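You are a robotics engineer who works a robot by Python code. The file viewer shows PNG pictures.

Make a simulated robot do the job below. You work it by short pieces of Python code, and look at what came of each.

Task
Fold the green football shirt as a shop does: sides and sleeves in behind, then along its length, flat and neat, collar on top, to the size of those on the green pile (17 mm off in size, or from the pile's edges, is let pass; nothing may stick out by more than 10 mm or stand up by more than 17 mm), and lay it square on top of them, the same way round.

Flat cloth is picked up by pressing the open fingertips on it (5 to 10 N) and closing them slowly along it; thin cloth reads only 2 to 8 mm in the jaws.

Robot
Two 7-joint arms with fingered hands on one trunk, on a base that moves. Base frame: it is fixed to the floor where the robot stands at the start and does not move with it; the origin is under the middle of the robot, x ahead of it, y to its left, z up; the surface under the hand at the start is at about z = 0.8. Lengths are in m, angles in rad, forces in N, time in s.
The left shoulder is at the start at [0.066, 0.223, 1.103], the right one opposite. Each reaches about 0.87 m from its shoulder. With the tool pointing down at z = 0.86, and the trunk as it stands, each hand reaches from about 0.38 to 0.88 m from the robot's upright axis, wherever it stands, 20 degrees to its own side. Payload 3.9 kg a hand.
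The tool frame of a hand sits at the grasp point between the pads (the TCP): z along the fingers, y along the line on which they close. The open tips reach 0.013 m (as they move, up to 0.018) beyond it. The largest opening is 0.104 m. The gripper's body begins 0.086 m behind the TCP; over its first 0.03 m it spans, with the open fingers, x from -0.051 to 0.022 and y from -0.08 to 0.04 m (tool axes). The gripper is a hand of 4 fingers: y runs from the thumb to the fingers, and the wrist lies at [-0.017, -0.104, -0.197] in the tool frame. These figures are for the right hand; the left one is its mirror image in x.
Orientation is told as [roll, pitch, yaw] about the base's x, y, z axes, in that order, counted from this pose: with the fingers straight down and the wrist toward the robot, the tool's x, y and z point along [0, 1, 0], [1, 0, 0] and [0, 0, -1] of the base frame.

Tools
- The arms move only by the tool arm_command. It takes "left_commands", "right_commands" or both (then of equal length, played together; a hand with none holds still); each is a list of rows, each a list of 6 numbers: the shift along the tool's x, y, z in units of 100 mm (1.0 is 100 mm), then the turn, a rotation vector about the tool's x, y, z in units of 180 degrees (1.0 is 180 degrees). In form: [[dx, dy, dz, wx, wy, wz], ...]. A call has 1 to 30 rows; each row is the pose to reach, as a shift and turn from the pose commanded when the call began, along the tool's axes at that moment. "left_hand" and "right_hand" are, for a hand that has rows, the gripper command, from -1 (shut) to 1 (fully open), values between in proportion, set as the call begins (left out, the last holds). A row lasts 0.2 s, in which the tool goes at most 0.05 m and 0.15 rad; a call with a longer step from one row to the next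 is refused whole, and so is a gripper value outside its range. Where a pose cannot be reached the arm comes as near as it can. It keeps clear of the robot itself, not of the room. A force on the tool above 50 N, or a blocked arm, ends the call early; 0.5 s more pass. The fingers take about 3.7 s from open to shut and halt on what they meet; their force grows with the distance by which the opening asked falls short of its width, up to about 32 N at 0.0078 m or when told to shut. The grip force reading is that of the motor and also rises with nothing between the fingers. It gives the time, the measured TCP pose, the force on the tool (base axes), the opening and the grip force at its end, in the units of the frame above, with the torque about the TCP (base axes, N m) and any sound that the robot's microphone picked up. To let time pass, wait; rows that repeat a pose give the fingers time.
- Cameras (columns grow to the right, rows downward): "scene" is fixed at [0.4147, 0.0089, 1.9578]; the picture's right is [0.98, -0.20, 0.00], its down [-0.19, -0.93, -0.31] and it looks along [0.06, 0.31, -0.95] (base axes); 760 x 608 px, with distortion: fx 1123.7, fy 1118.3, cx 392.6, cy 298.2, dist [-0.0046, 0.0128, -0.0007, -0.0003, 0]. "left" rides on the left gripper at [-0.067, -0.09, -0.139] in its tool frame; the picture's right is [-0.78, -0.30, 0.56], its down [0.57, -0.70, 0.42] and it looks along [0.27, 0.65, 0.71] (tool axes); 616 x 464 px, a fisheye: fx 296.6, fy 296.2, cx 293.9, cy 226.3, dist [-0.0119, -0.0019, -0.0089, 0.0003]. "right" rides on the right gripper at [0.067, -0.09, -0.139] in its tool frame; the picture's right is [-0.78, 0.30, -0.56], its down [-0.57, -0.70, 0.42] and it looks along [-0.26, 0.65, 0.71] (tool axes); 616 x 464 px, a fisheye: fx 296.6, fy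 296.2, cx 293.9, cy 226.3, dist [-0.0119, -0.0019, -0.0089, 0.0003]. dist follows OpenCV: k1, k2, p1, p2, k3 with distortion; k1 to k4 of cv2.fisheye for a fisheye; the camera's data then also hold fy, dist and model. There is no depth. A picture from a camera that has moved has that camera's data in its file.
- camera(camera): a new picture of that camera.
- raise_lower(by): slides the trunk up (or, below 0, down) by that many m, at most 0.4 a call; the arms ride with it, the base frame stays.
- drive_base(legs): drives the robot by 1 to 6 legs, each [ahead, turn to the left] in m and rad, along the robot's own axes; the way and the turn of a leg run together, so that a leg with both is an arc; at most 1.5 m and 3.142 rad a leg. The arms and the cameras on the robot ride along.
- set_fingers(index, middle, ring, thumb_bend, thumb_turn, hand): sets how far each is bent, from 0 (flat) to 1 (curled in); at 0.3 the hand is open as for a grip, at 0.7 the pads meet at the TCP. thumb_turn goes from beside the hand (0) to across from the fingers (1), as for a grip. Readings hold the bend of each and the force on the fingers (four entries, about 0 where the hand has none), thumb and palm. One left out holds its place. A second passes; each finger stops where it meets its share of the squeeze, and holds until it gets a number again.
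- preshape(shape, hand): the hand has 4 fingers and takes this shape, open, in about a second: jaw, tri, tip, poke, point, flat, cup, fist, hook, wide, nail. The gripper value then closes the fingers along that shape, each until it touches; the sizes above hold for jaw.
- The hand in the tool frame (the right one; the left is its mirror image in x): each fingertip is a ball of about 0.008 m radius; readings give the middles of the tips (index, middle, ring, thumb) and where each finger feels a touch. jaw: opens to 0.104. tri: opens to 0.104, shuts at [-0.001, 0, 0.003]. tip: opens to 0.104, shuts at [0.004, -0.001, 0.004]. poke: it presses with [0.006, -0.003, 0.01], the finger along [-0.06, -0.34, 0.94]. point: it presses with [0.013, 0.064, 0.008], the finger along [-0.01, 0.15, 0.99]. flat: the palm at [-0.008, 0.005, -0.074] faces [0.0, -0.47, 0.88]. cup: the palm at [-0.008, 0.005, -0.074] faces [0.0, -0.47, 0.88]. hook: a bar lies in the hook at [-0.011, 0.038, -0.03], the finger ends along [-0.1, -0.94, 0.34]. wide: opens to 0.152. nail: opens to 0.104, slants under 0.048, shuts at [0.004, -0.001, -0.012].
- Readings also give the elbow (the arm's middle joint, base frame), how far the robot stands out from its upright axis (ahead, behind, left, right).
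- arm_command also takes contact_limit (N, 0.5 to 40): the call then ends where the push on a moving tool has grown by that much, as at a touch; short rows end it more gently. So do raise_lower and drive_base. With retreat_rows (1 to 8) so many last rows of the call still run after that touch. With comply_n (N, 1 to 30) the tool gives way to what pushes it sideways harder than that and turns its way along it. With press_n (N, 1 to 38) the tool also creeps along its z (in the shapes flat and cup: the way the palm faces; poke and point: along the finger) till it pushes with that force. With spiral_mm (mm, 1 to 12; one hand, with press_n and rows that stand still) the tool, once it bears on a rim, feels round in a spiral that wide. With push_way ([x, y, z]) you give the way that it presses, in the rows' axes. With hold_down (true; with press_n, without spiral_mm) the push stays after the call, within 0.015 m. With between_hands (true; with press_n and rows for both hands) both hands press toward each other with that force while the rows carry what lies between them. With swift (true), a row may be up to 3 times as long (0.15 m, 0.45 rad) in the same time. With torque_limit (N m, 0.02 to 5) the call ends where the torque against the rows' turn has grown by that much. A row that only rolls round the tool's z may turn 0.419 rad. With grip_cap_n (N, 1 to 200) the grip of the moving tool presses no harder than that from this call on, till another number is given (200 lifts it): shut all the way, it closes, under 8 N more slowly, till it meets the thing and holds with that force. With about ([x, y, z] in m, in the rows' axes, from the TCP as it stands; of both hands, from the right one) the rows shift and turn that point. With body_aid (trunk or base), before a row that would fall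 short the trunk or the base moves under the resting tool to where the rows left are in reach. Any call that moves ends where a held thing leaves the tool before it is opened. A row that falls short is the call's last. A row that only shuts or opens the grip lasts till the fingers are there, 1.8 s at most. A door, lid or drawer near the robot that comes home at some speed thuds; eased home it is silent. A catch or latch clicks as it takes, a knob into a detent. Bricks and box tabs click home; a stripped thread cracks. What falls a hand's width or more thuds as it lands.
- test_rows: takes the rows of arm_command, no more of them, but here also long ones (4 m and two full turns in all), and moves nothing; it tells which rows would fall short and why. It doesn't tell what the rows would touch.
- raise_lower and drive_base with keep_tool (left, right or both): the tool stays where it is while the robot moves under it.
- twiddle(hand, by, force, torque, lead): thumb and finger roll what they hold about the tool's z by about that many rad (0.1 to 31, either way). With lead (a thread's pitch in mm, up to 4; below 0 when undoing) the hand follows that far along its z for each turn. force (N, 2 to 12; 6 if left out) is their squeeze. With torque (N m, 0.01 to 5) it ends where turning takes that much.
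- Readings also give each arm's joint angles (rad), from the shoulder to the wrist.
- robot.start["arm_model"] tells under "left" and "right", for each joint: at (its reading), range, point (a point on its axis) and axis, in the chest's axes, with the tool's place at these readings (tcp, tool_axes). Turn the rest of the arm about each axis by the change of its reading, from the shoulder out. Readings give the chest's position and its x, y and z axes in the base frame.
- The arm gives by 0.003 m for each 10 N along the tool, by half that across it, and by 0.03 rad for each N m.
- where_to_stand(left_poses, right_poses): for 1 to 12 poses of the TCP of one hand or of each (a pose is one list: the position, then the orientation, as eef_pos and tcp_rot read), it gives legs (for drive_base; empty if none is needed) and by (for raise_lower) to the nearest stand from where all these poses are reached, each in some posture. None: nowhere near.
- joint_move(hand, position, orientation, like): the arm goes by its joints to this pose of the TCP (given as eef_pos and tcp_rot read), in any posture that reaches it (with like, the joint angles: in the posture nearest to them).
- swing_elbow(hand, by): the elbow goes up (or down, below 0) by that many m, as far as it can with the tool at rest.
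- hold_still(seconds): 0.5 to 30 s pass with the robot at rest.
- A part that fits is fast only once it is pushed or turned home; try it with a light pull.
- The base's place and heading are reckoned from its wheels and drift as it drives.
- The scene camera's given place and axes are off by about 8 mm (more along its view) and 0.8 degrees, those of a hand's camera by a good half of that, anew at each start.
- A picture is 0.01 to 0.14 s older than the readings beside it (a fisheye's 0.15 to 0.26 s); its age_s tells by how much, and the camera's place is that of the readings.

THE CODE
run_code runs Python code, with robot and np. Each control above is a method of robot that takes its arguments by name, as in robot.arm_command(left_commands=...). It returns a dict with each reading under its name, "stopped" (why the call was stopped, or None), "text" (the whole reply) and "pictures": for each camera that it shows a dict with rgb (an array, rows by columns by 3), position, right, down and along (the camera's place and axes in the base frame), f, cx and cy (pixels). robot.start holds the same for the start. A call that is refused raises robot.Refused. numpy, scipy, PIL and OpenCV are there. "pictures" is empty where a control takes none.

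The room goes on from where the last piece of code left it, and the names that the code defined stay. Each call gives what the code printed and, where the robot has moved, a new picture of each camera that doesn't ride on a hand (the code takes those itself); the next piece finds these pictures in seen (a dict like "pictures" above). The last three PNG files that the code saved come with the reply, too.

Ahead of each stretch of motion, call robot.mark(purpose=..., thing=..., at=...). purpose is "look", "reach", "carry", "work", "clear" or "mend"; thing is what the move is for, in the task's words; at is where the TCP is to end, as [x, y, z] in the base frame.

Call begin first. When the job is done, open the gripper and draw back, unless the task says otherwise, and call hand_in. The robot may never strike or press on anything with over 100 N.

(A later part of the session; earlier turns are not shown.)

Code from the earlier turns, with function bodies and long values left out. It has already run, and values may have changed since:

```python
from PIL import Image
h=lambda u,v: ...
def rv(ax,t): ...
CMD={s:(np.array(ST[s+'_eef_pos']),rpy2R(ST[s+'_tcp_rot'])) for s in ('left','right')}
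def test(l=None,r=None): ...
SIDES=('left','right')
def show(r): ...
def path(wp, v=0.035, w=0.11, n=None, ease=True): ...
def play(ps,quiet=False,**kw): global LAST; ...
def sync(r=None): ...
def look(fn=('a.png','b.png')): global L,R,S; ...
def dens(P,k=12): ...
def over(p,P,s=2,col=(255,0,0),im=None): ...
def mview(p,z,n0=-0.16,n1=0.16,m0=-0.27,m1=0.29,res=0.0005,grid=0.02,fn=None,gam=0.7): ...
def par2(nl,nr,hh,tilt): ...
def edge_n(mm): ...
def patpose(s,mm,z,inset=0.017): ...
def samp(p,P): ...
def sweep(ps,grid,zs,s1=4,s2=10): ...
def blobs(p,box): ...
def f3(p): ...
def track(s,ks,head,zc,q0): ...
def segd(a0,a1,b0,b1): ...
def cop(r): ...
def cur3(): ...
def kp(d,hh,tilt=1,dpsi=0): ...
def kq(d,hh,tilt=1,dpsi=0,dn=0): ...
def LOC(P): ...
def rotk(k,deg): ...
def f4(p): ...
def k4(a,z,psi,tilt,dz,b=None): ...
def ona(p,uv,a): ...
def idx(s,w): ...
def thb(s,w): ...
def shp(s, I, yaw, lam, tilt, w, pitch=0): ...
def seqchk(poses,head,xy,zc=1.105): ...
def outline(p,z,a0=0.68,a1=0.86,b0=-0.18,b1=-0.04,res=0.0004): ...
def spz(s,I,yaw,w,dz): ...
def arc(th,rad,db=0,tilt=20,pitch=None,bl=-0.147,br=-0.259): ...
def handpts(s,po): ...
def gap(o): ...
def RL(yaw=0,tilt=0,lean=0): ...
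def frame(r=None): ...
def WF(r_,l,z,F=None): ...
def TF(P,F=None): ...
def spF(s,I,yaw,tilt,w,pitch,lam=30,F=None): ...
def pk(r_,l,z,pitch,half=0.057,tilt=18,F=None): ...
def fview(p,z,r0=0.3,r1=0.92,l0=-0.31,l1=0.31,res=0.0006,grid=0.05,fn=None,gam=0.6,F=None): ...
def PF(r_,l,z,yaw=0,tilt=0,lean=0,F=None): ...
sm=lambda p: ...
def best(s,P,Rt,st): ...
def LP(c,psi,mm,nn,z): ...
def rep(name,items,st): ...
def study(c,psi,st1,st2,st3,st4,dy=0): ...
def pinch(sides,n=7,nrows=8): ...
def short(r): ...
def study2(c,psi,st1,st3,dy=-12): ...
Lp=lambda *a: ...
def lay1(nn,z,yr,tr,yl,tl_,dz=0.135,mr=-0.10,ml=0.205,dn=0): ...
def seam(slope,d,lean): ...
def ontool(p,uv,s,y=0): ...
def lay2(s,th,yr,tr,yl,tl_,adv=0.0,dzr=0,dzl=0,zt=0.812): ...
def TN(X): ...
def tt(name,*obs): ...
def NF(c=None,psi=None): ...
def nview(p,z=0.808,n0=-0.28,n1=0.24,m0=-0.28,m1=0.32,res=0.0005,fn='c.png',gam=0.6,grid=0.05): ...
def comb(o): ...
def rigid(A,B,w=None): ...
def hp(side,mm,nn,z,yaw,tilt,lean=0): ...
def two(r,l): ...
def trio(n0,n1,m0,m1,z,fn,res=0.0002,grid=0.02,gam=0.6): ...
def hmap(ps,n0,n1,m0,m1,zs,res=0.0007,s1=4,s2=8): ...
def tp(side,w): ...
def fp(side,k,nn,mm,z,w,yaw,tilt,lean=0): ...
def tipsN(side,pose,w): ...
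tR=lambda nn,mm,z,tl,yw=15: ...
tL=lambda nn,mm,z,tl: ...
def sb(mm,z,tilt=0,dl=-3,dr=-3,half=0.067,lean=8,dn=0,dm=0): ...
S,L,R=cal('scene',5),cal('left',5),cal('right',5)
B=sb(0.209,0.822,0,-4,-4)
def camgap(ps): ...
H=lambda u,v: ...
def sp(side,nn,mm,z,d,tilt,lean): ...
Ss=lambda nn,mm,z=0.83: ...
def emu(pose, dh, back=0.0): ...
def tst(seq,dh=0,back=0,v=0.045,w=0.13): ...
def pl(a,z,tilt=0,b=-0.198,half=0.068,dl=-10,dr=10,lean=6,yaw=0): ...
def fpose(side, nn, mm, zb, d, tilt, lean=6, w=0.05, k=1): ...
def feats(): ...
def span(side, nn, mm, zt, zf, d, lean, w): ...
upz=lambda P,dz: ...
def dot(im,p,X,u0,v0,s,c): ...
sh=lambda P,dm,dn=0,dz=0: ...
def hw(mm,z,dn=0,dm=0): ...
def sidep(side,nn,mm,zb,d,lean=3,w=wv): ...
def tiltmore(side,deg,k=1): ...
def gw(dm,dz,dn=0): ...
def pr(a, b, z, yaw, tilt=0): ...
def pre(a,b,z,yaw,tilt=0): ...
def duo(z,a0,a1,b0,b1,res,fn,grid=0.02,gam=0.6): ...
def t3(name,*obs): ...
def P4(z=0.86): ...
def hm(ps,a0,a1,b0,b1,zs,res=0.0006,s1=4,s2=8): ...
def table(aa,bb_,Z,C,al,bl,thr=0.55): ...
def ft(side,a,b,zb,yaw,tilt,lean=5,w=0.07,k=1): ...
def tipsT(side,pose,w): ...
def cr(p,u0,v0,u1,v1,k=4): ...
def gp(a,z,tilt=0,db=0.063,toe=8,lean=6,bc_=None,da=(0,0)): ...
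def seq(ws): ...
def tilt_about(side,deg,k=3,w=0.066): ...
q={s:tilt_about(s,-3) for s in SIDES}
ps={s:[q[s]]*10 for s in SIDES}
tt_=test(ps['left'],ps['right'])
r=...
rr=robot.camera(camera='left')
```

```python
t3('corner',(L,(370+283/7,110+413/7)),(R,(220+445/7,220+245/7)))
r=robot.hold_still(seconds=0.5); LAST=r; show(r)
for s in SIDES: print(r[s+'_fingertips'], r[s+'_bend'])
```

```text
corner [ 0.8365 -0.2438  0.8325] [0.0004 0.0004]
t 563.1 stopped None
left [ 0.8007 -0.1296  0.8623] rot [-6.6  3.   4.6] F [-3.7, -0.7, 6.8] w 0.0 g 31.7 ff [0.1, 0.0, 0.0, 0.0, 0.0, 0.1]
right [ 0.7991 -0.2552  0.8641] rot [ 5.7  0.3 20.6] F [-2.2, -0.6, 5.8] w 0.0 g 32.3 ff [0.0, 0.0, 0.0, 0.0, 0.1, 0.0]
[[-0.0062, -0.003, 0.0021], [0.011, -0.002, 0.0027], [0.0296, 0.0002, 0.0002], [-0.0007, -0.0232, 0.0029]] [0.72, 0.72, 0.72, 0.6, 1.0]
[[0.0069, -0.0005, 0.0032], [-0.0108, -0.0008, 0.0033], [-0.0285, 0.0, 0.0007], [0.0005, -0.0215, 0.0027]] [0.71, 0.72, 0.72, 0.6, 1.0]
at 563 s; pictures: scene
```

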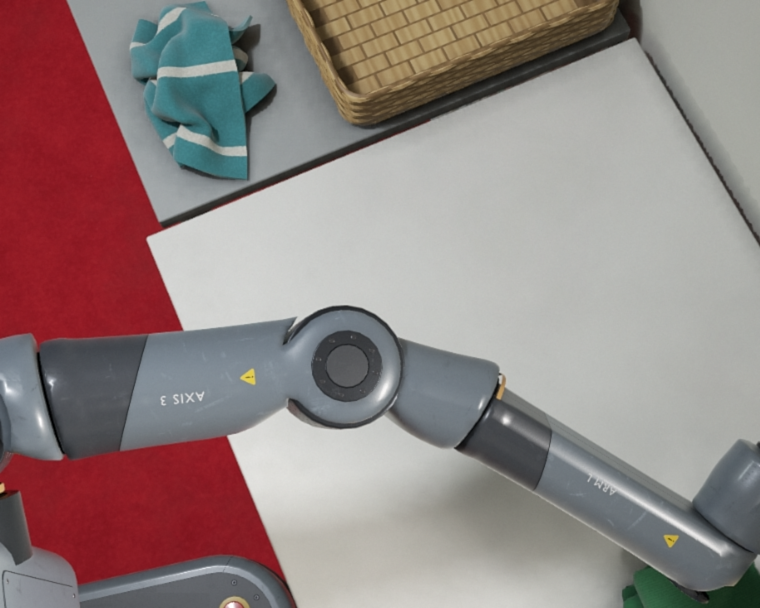

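```python
sync(LAST)
ws=[gp(0.793,0.885,-2),gp(0.765,0.93,-6)]
ps=path(seq(ws),v=0.018)
print(len(ps['left']),min(camgap(ps)),test(ps['left'],ps['right']).split('\n')[0])
robot.mark(purpose='carry',thing='green football shirt',at=[float(x) for x in gp(0.74,0.875,bc_=-0.197)['left'][0]])
r=play(ps); short(r); sync()
for s in SIDES: print(r[s+'_fingertips'])
look(); P4(0.86)
```

```text
6 0.043 every row is in reach
t 564.9 stopped None
left [ 0.7679 -0.1292  0.9241] rot [-5.8  5.8  4.8] F [0.3, -0.6, -0.2] w 0.0 g 32.9 ff [0.0, 0.0, 0.0, 0.0, 0.0, 0.0]
right [ 0.7679 -0.2555  0.9245] rot [ 6.4  6.1 20.8] F [-0.5, 0.2, -0.1] w 0.0 g 32.4 ff [0.0, 0.0, 0.0, 0.1, 0.1, 0.1]
[] None
[[-0.0064, -0.0022, 0.0023], [0.0107, -0.002, 0.0024], [0.0296, 0.0002, 0.0002], [0.0, -0.0222, 0.0031]]
[[0.0069, -0.0005, 0.0032], [-0.0108, -0.0008, 0.0033], [-0.0285, 0.0, 0.0007], [0.0005, -0.0215, 0.0027]]
at 567 s; pictures: scene, a.png, b.png, c.png
```

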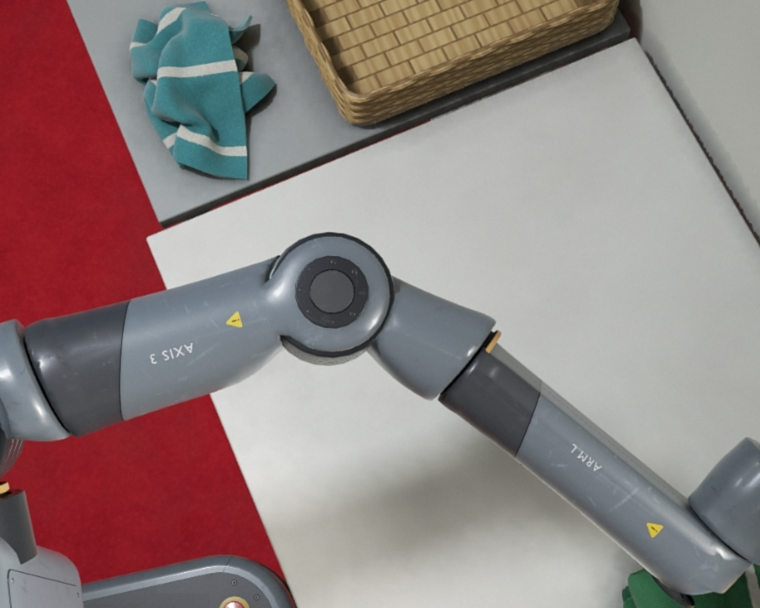

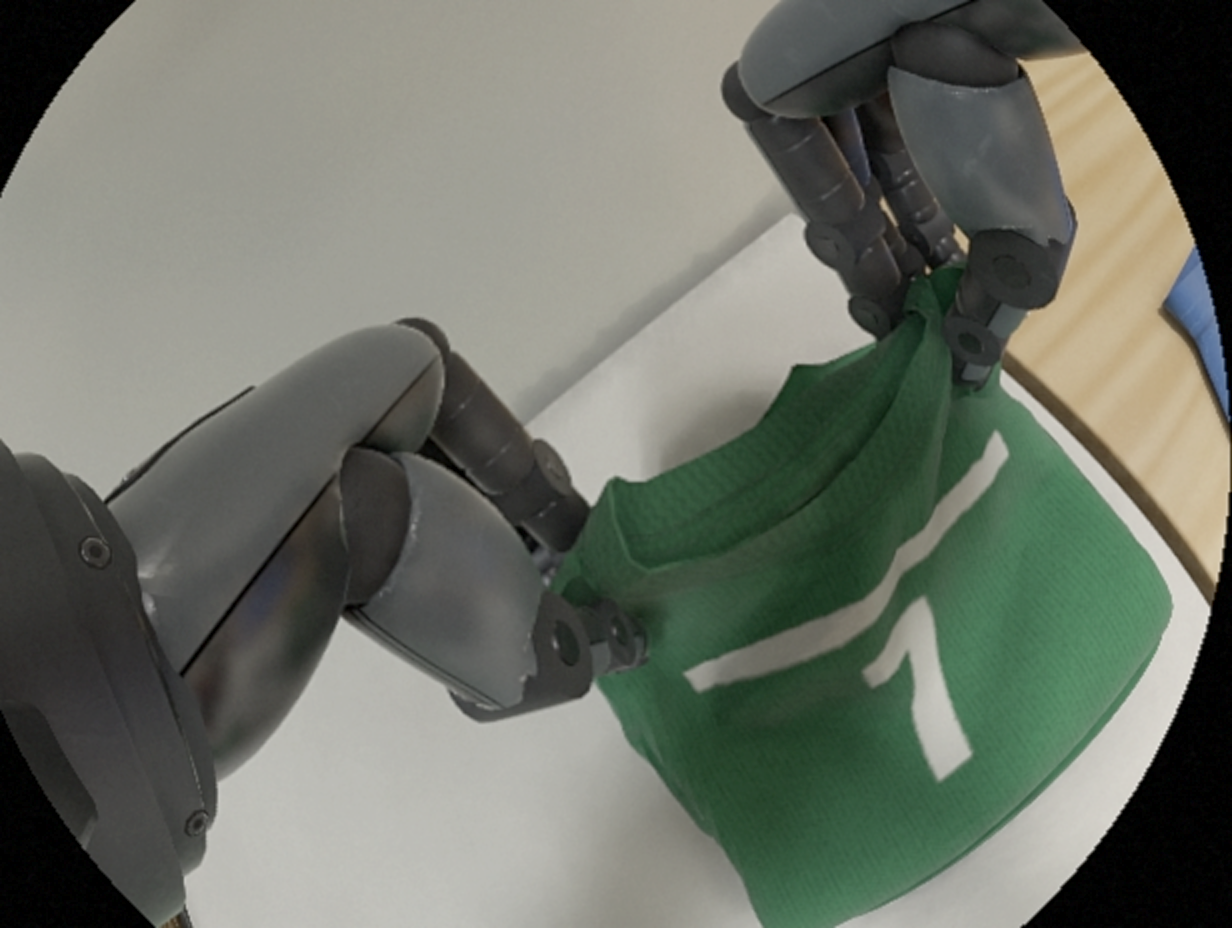

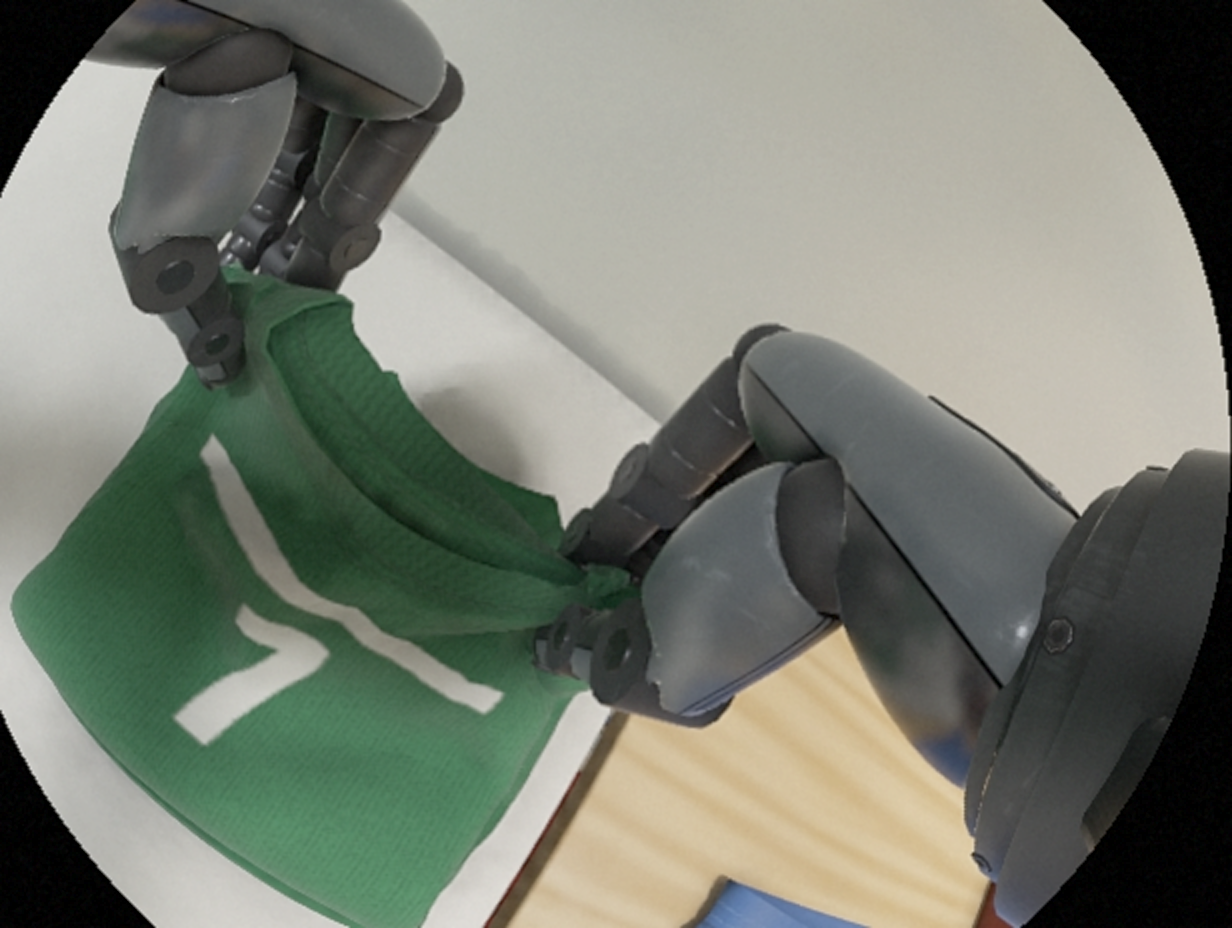

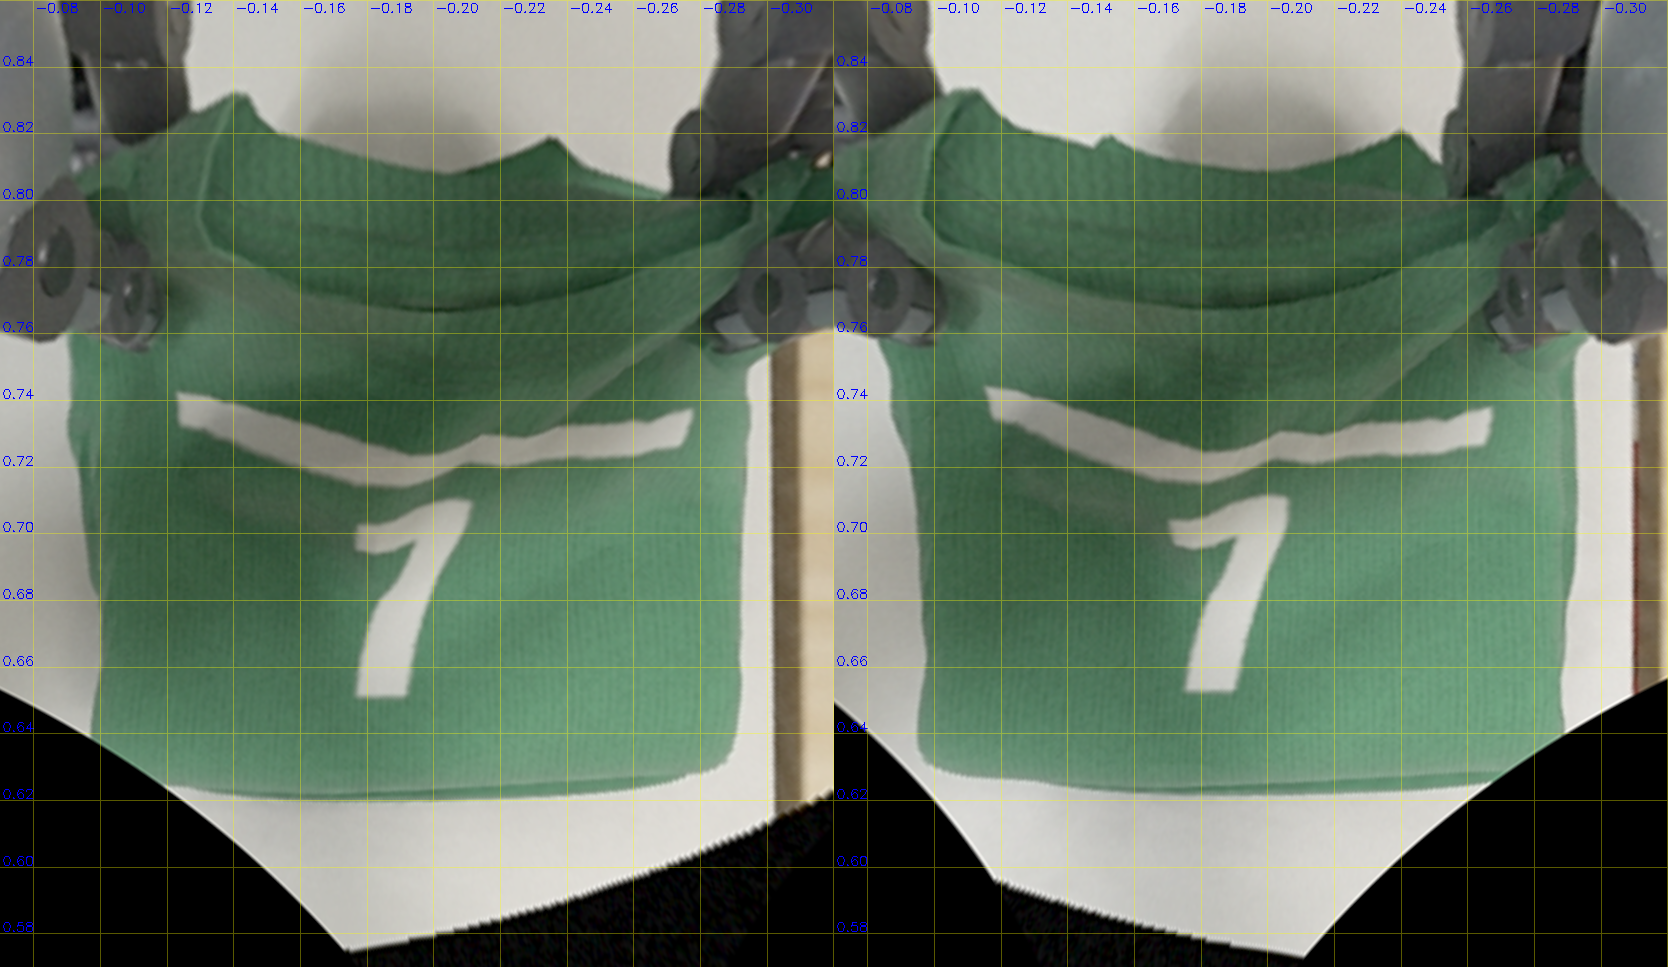

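```python
ws=[gp(0.728,0.965,-5),gp(0.685,0.992,-3,bc_=-0.194)]
ps=path(seq(ws),v=0.022)
print(len(ps['left']),min(camgap(ps)),test(ps['left'],ps['right']).split('\n')[0])
r=play(ps); short(r)
look(); P4(0.85)
```

```text
7 0.044 every row is in reach
t 569.2 stopped None
left [ 0.6855 -0.1301  0.992 ] rot [-6.3  3.3  4.6] F [0.5, -0.4, -0.2] w 0.0 g 32.0 ff [0.0, 0.1, 0.0, 0.0, 0.0, 0.1]
right [ 0.6851 -0.2566  0.9914] rot [ 5.6  3.2 20.4] F [0.1, 0.4, -0.2] w 0.0 g 32.5 ff [0.1, 0.0, 0.0, 0.1, 0.0, 0.0]
[] None
at 569 s; pictures: scene, a.png, b.png, c.png
```

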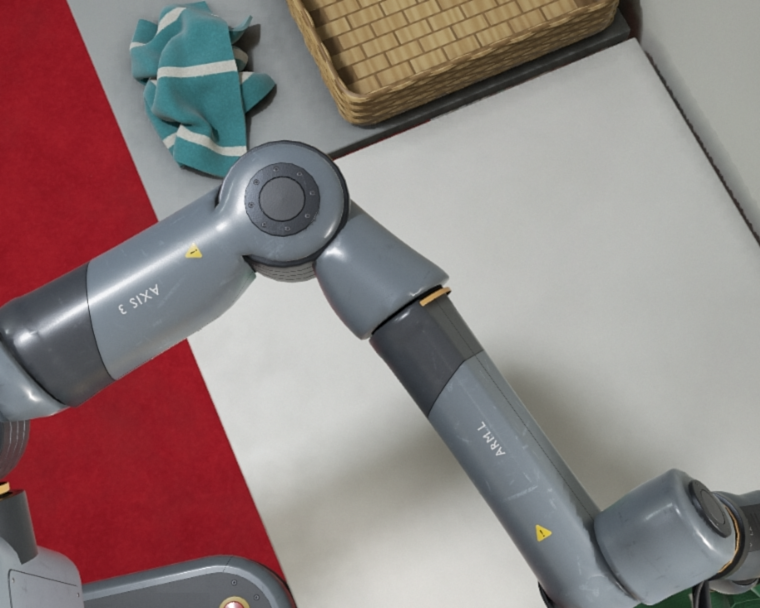

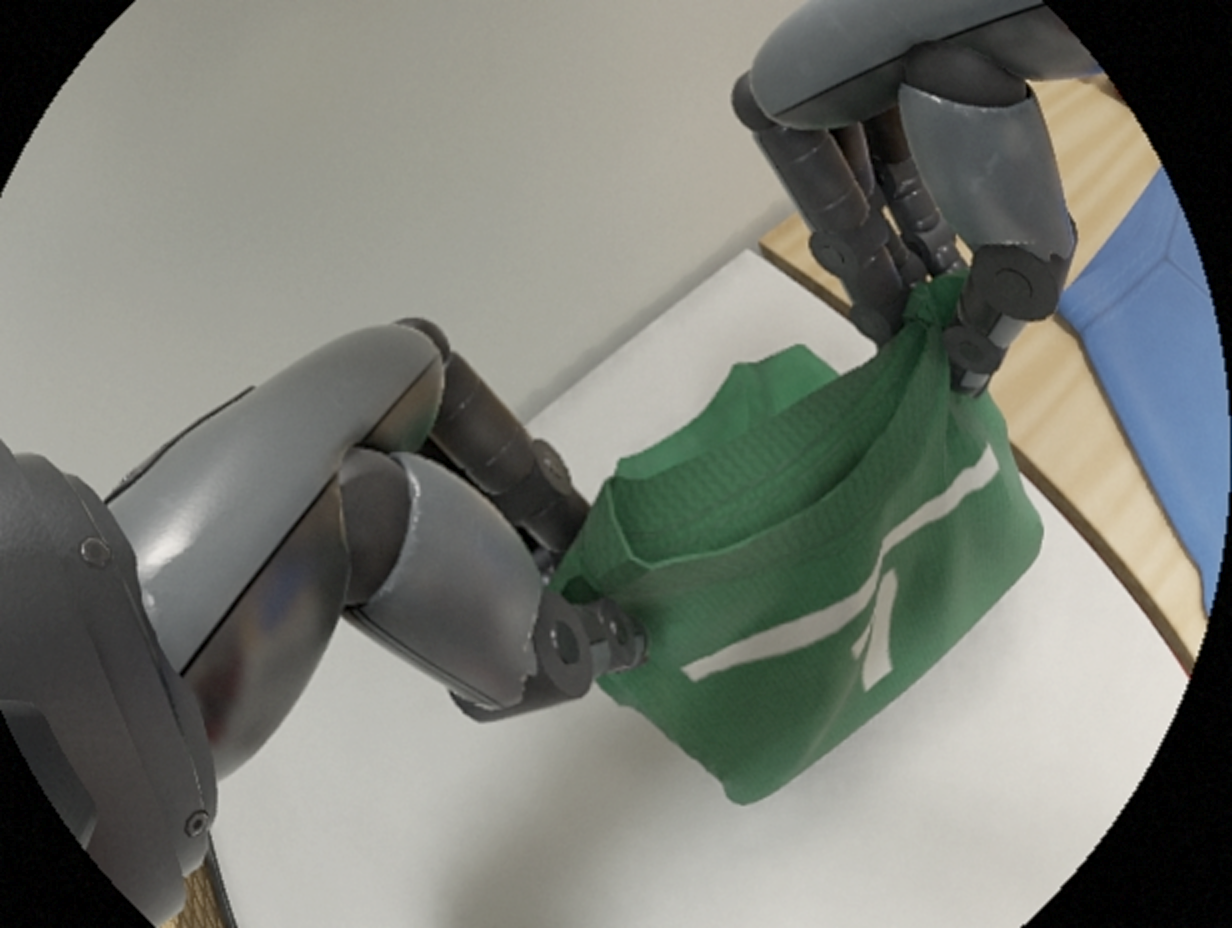

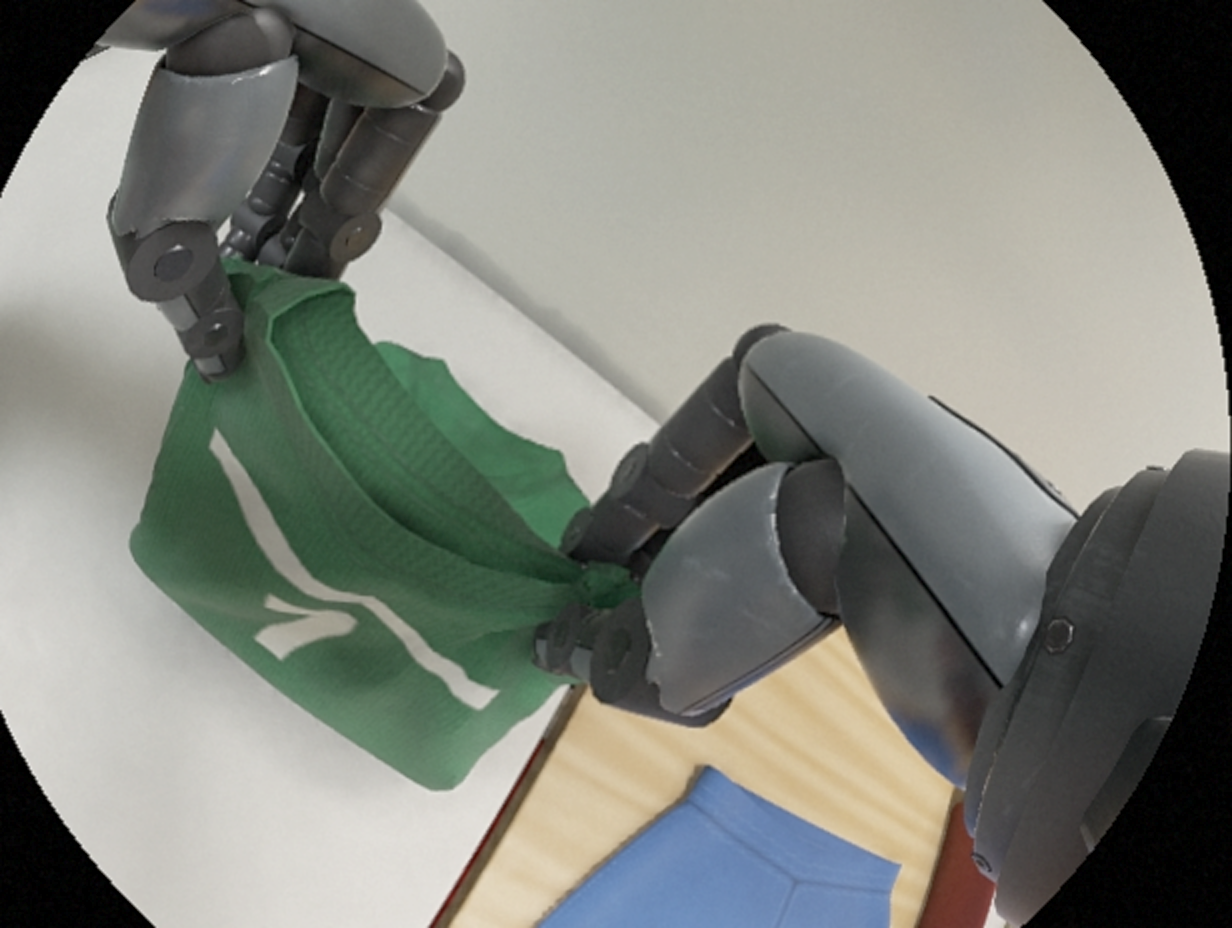

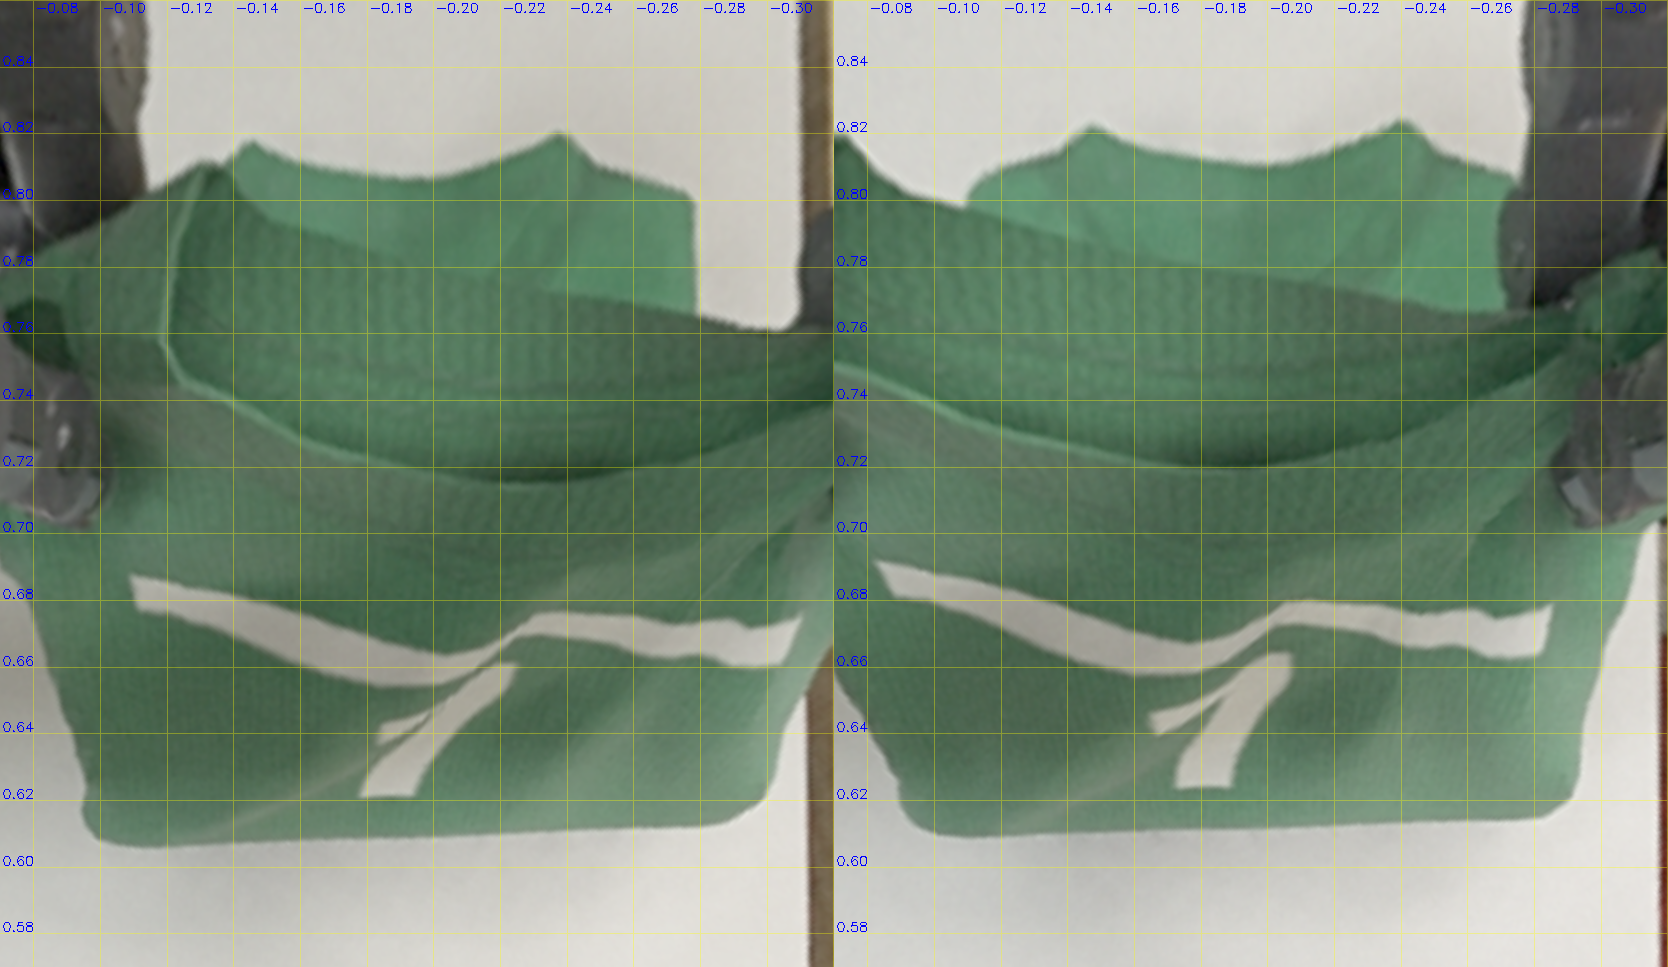

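```python
ws=[gp(0.645,1.02,0,bc_=-0.196),gp(0.60,1.04,0,bc_=-0.197)]
ps=path(seq(ws),v=0.02)
print(len(ps['left']),min(camgap(ps)),test(ps['left'],ps['right']).split('\n')[0])
r=play(ps); short(r)
look(); duo(0.845,0.50,0.86,-0.34,-0.05,0.00037,'c.png')
```

```text
7 0.046 every row is in reach
t 571.1 stopped None
left [ 0.6007 -0.1332  1.0407] rot [-6.   0.2  4.6] F [0.4, -0.3, -0.5] w 0.0 g 31.5 ff [0.0, 0.0, 0.0, 0.0, 0.0, 0.0]
right [ 0.5996 -0.2595  1.0392] rot [ 5.8  0.3 20.3] F [0.1, 0.6, -0.6] w 0.0 g 32.3 ff [0.1, 0.0, 0.0, 0.0, 0.0, 0.0]
[] None
at 573 s; pictures: scene, a.png, b.png, c.png
```

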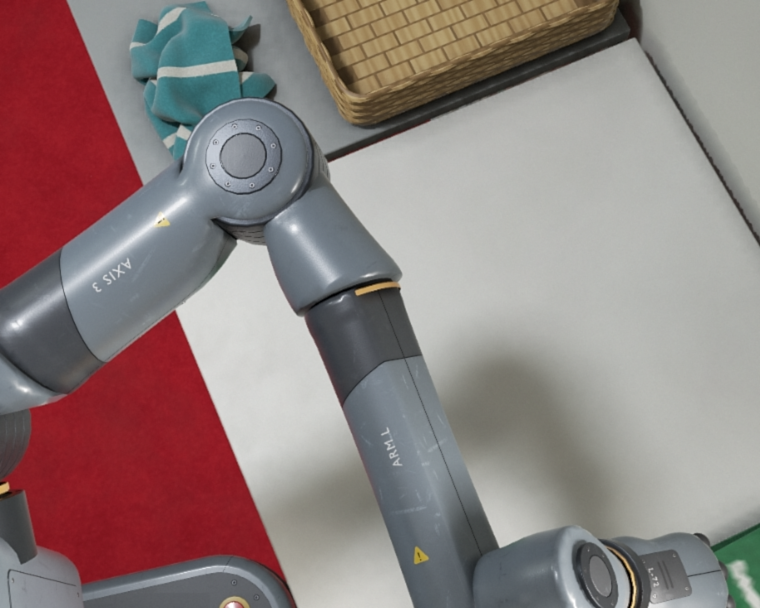

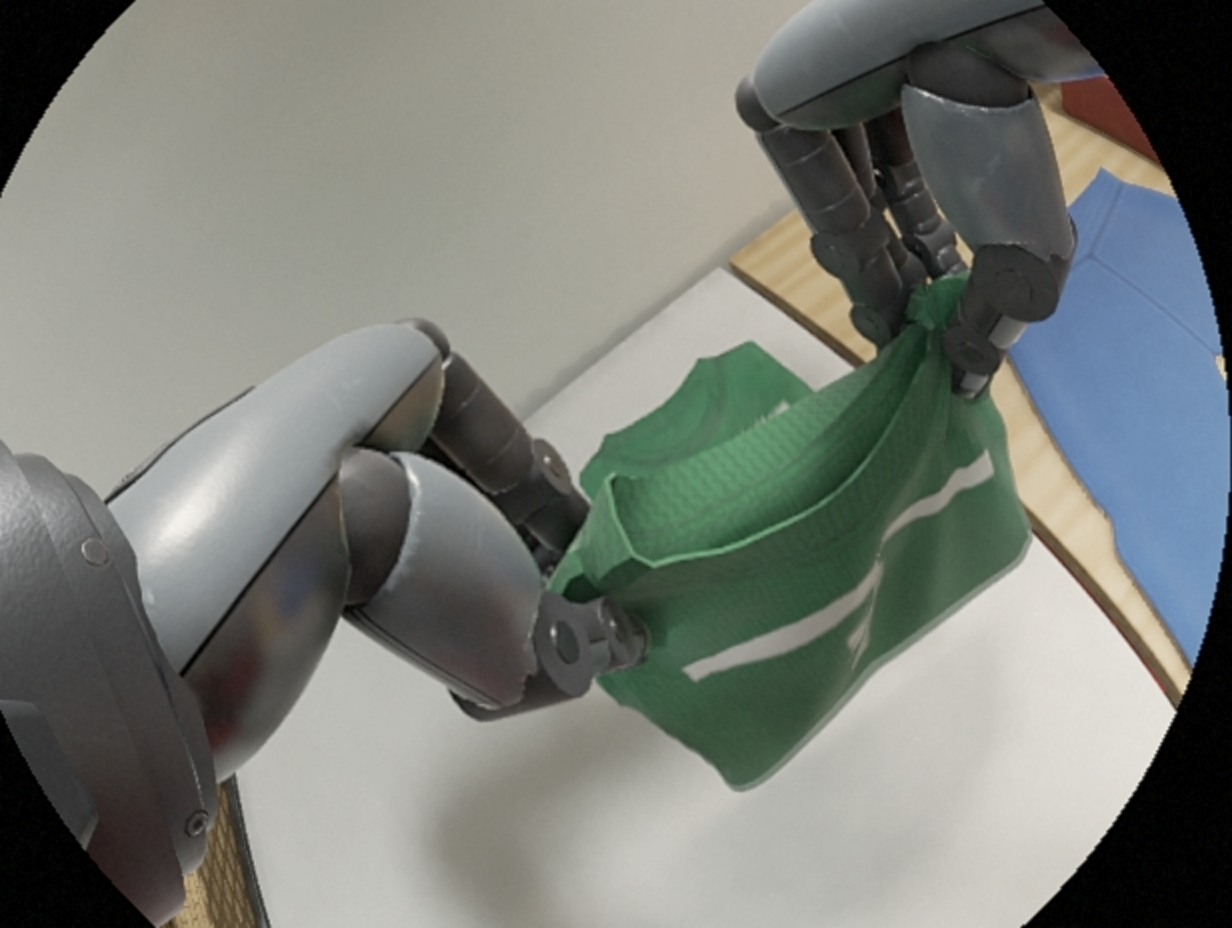

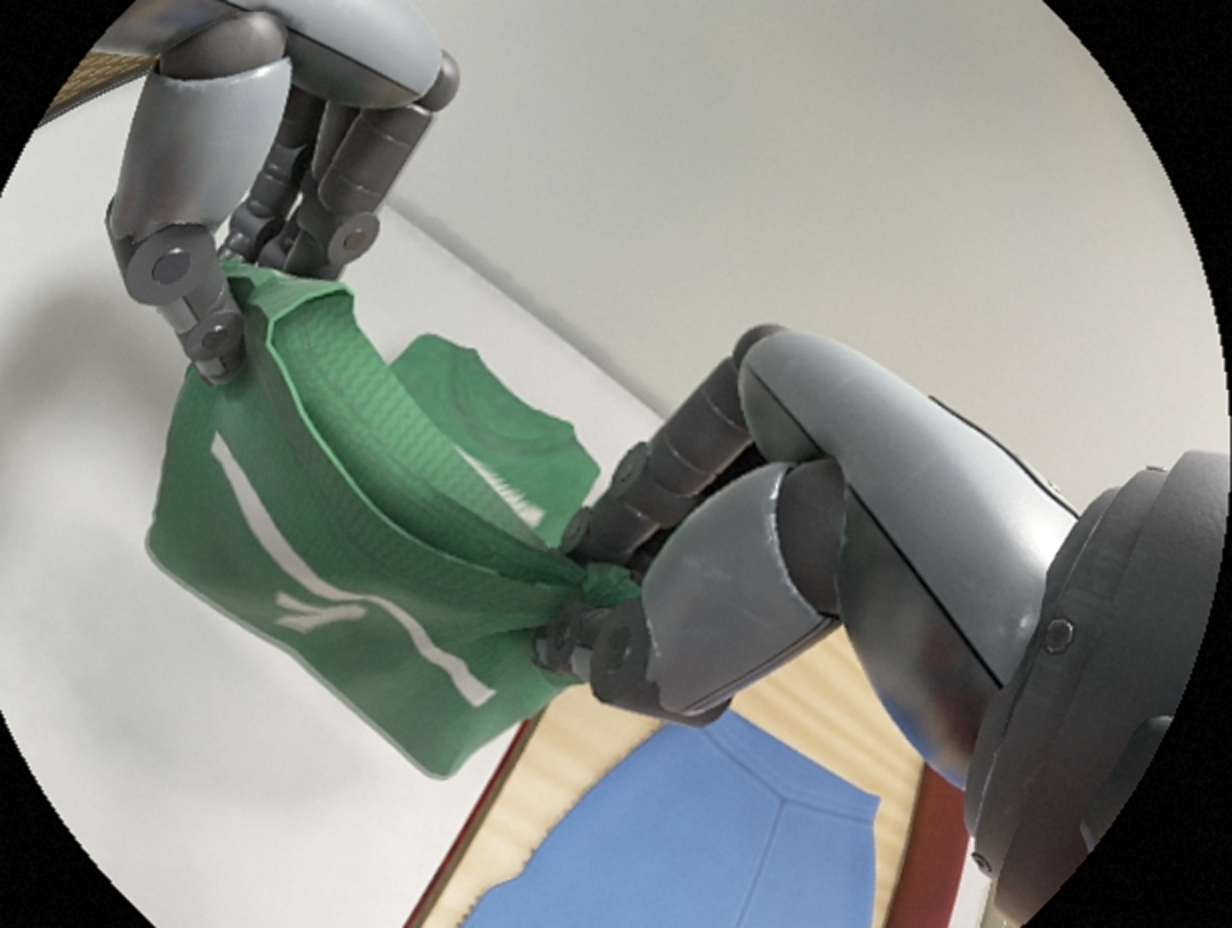

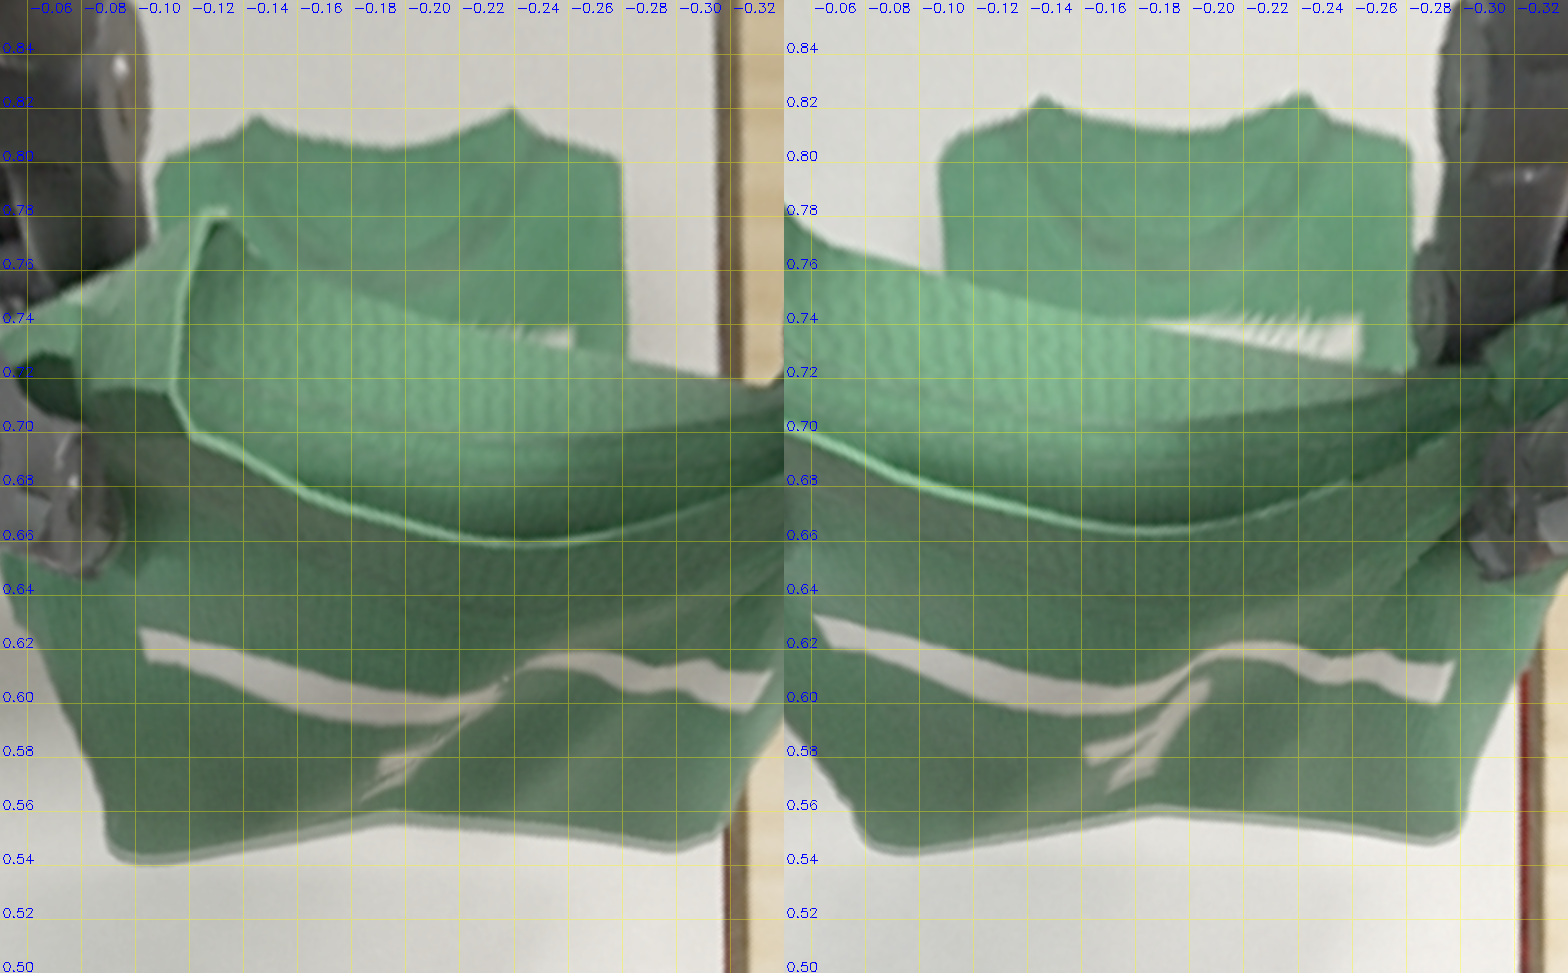

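```python
look(); duo(0.875,0.50,0.70,-0.34,-0.05,0.00037,'c.png')
```

```text
at 575 s; pictures: a.png, b.png, c.png
```

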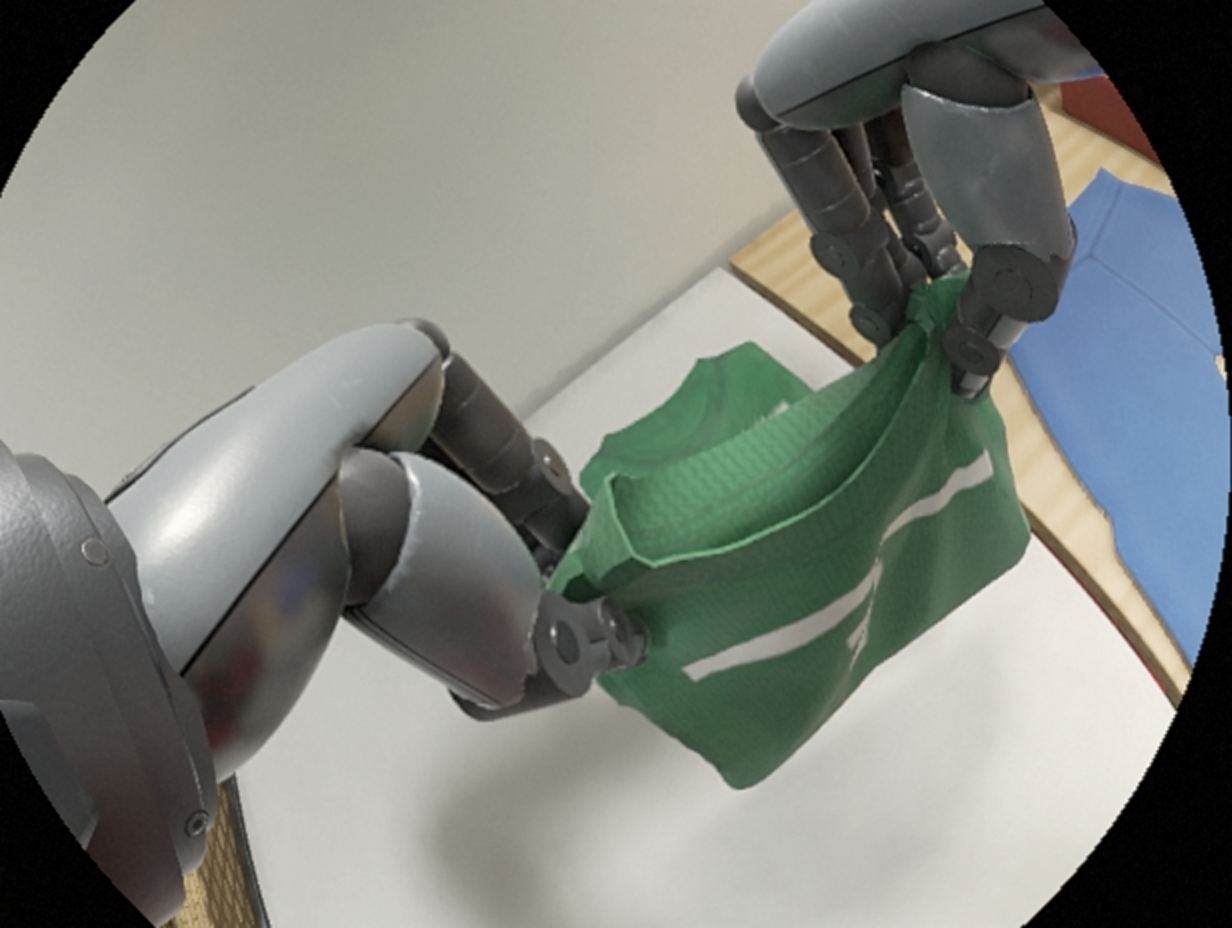

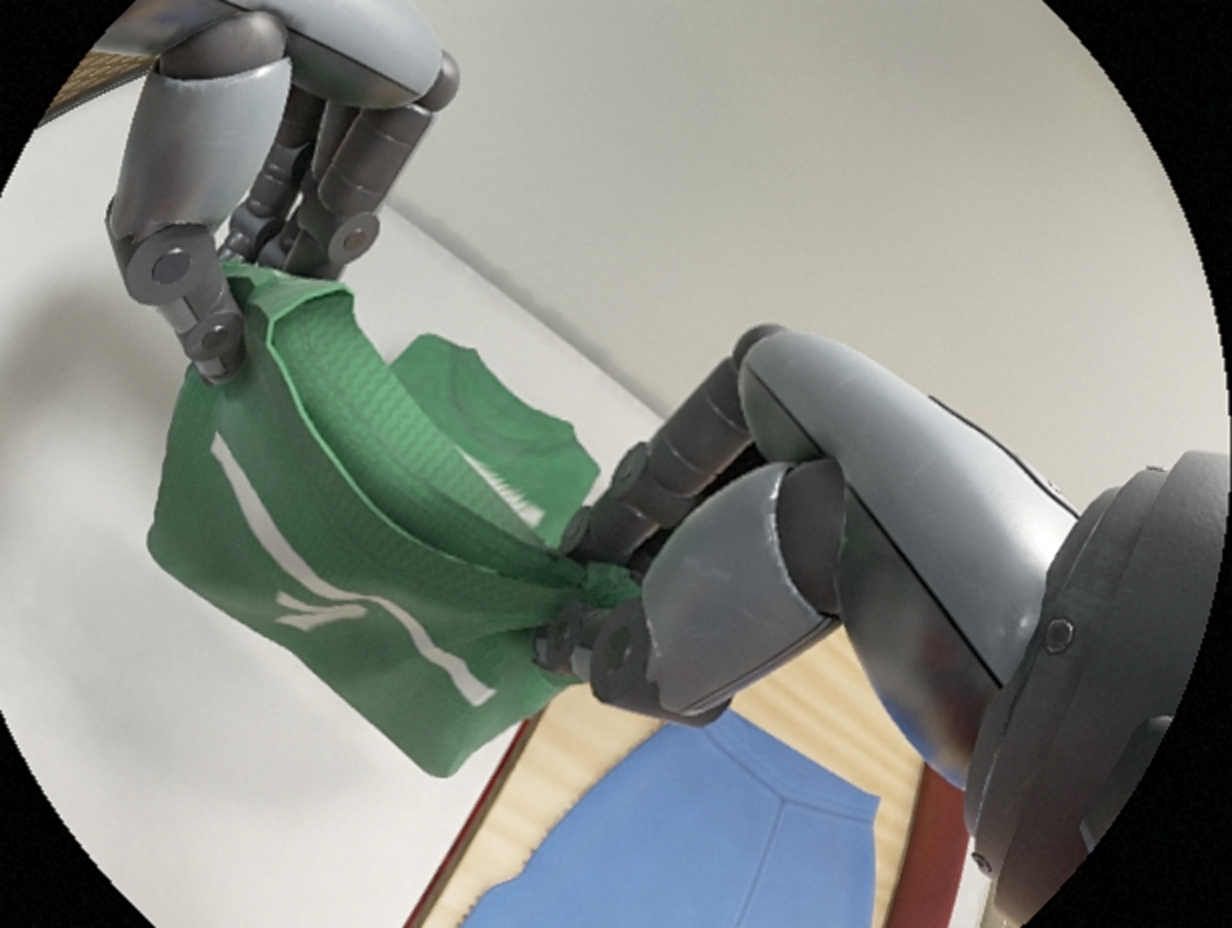

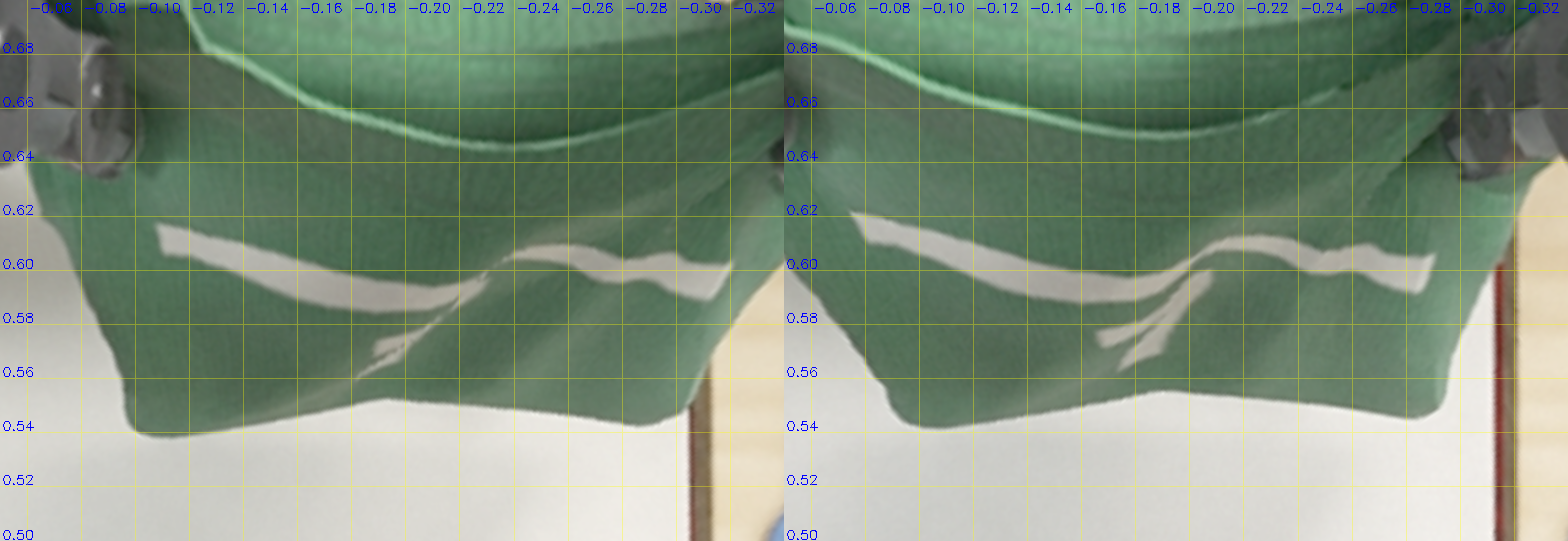

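```python
t3('lowL',(L,h(742,789)),(R,h(152,552))); t3('lowR',(L,h(1027,548)),(R,h(443,777)))
bc=-0.1965
ws=[gp(0.625,1.014,-2),gp(0.657,0.99,-5),gp(0.695,0.961,-8),gp(0.725,0.925,-11)]
ps=path(seq(ws),v=0.018)
tt_=test(ps['left'],ps['right']).split('\n')[0]
print(len(ps['left']),min(camgap(ps)),tt_)
if tt_.startswith('every') and min(camgap(ps))>0.036:
    r=play(ps); short(r)
    look(); P4(0.86)
```

```text
lowL [ 0.5398 -0.1061  0.8943] [0.0019 0.0019]
lowR [ 0.5413 -0.281   0.914 ] [0.0016 0.0016]
12 0.04 every row is in reach
t 578.0 stopped None
left [ 0.7249 -0.1325  0.9252] rot [-6.  10.8  4.5] F [0.0, -0.2, 0.1] w 0.0 g 32.1 ff [0.1, 0.1, 0.0, 0.0, 0.0, 0.0]
right [ 0.725 -0.259  0.925] rot [ 5.6 10.9 20.2] F [0.0, 0.5, 0.0] w 0.0 g 31.9 ff [0.0, 0.0, 0.1, 0.0, 0.1, 0.0]
[] None
at 578 s; pictures: scene, a.png, b.png, c.png
```

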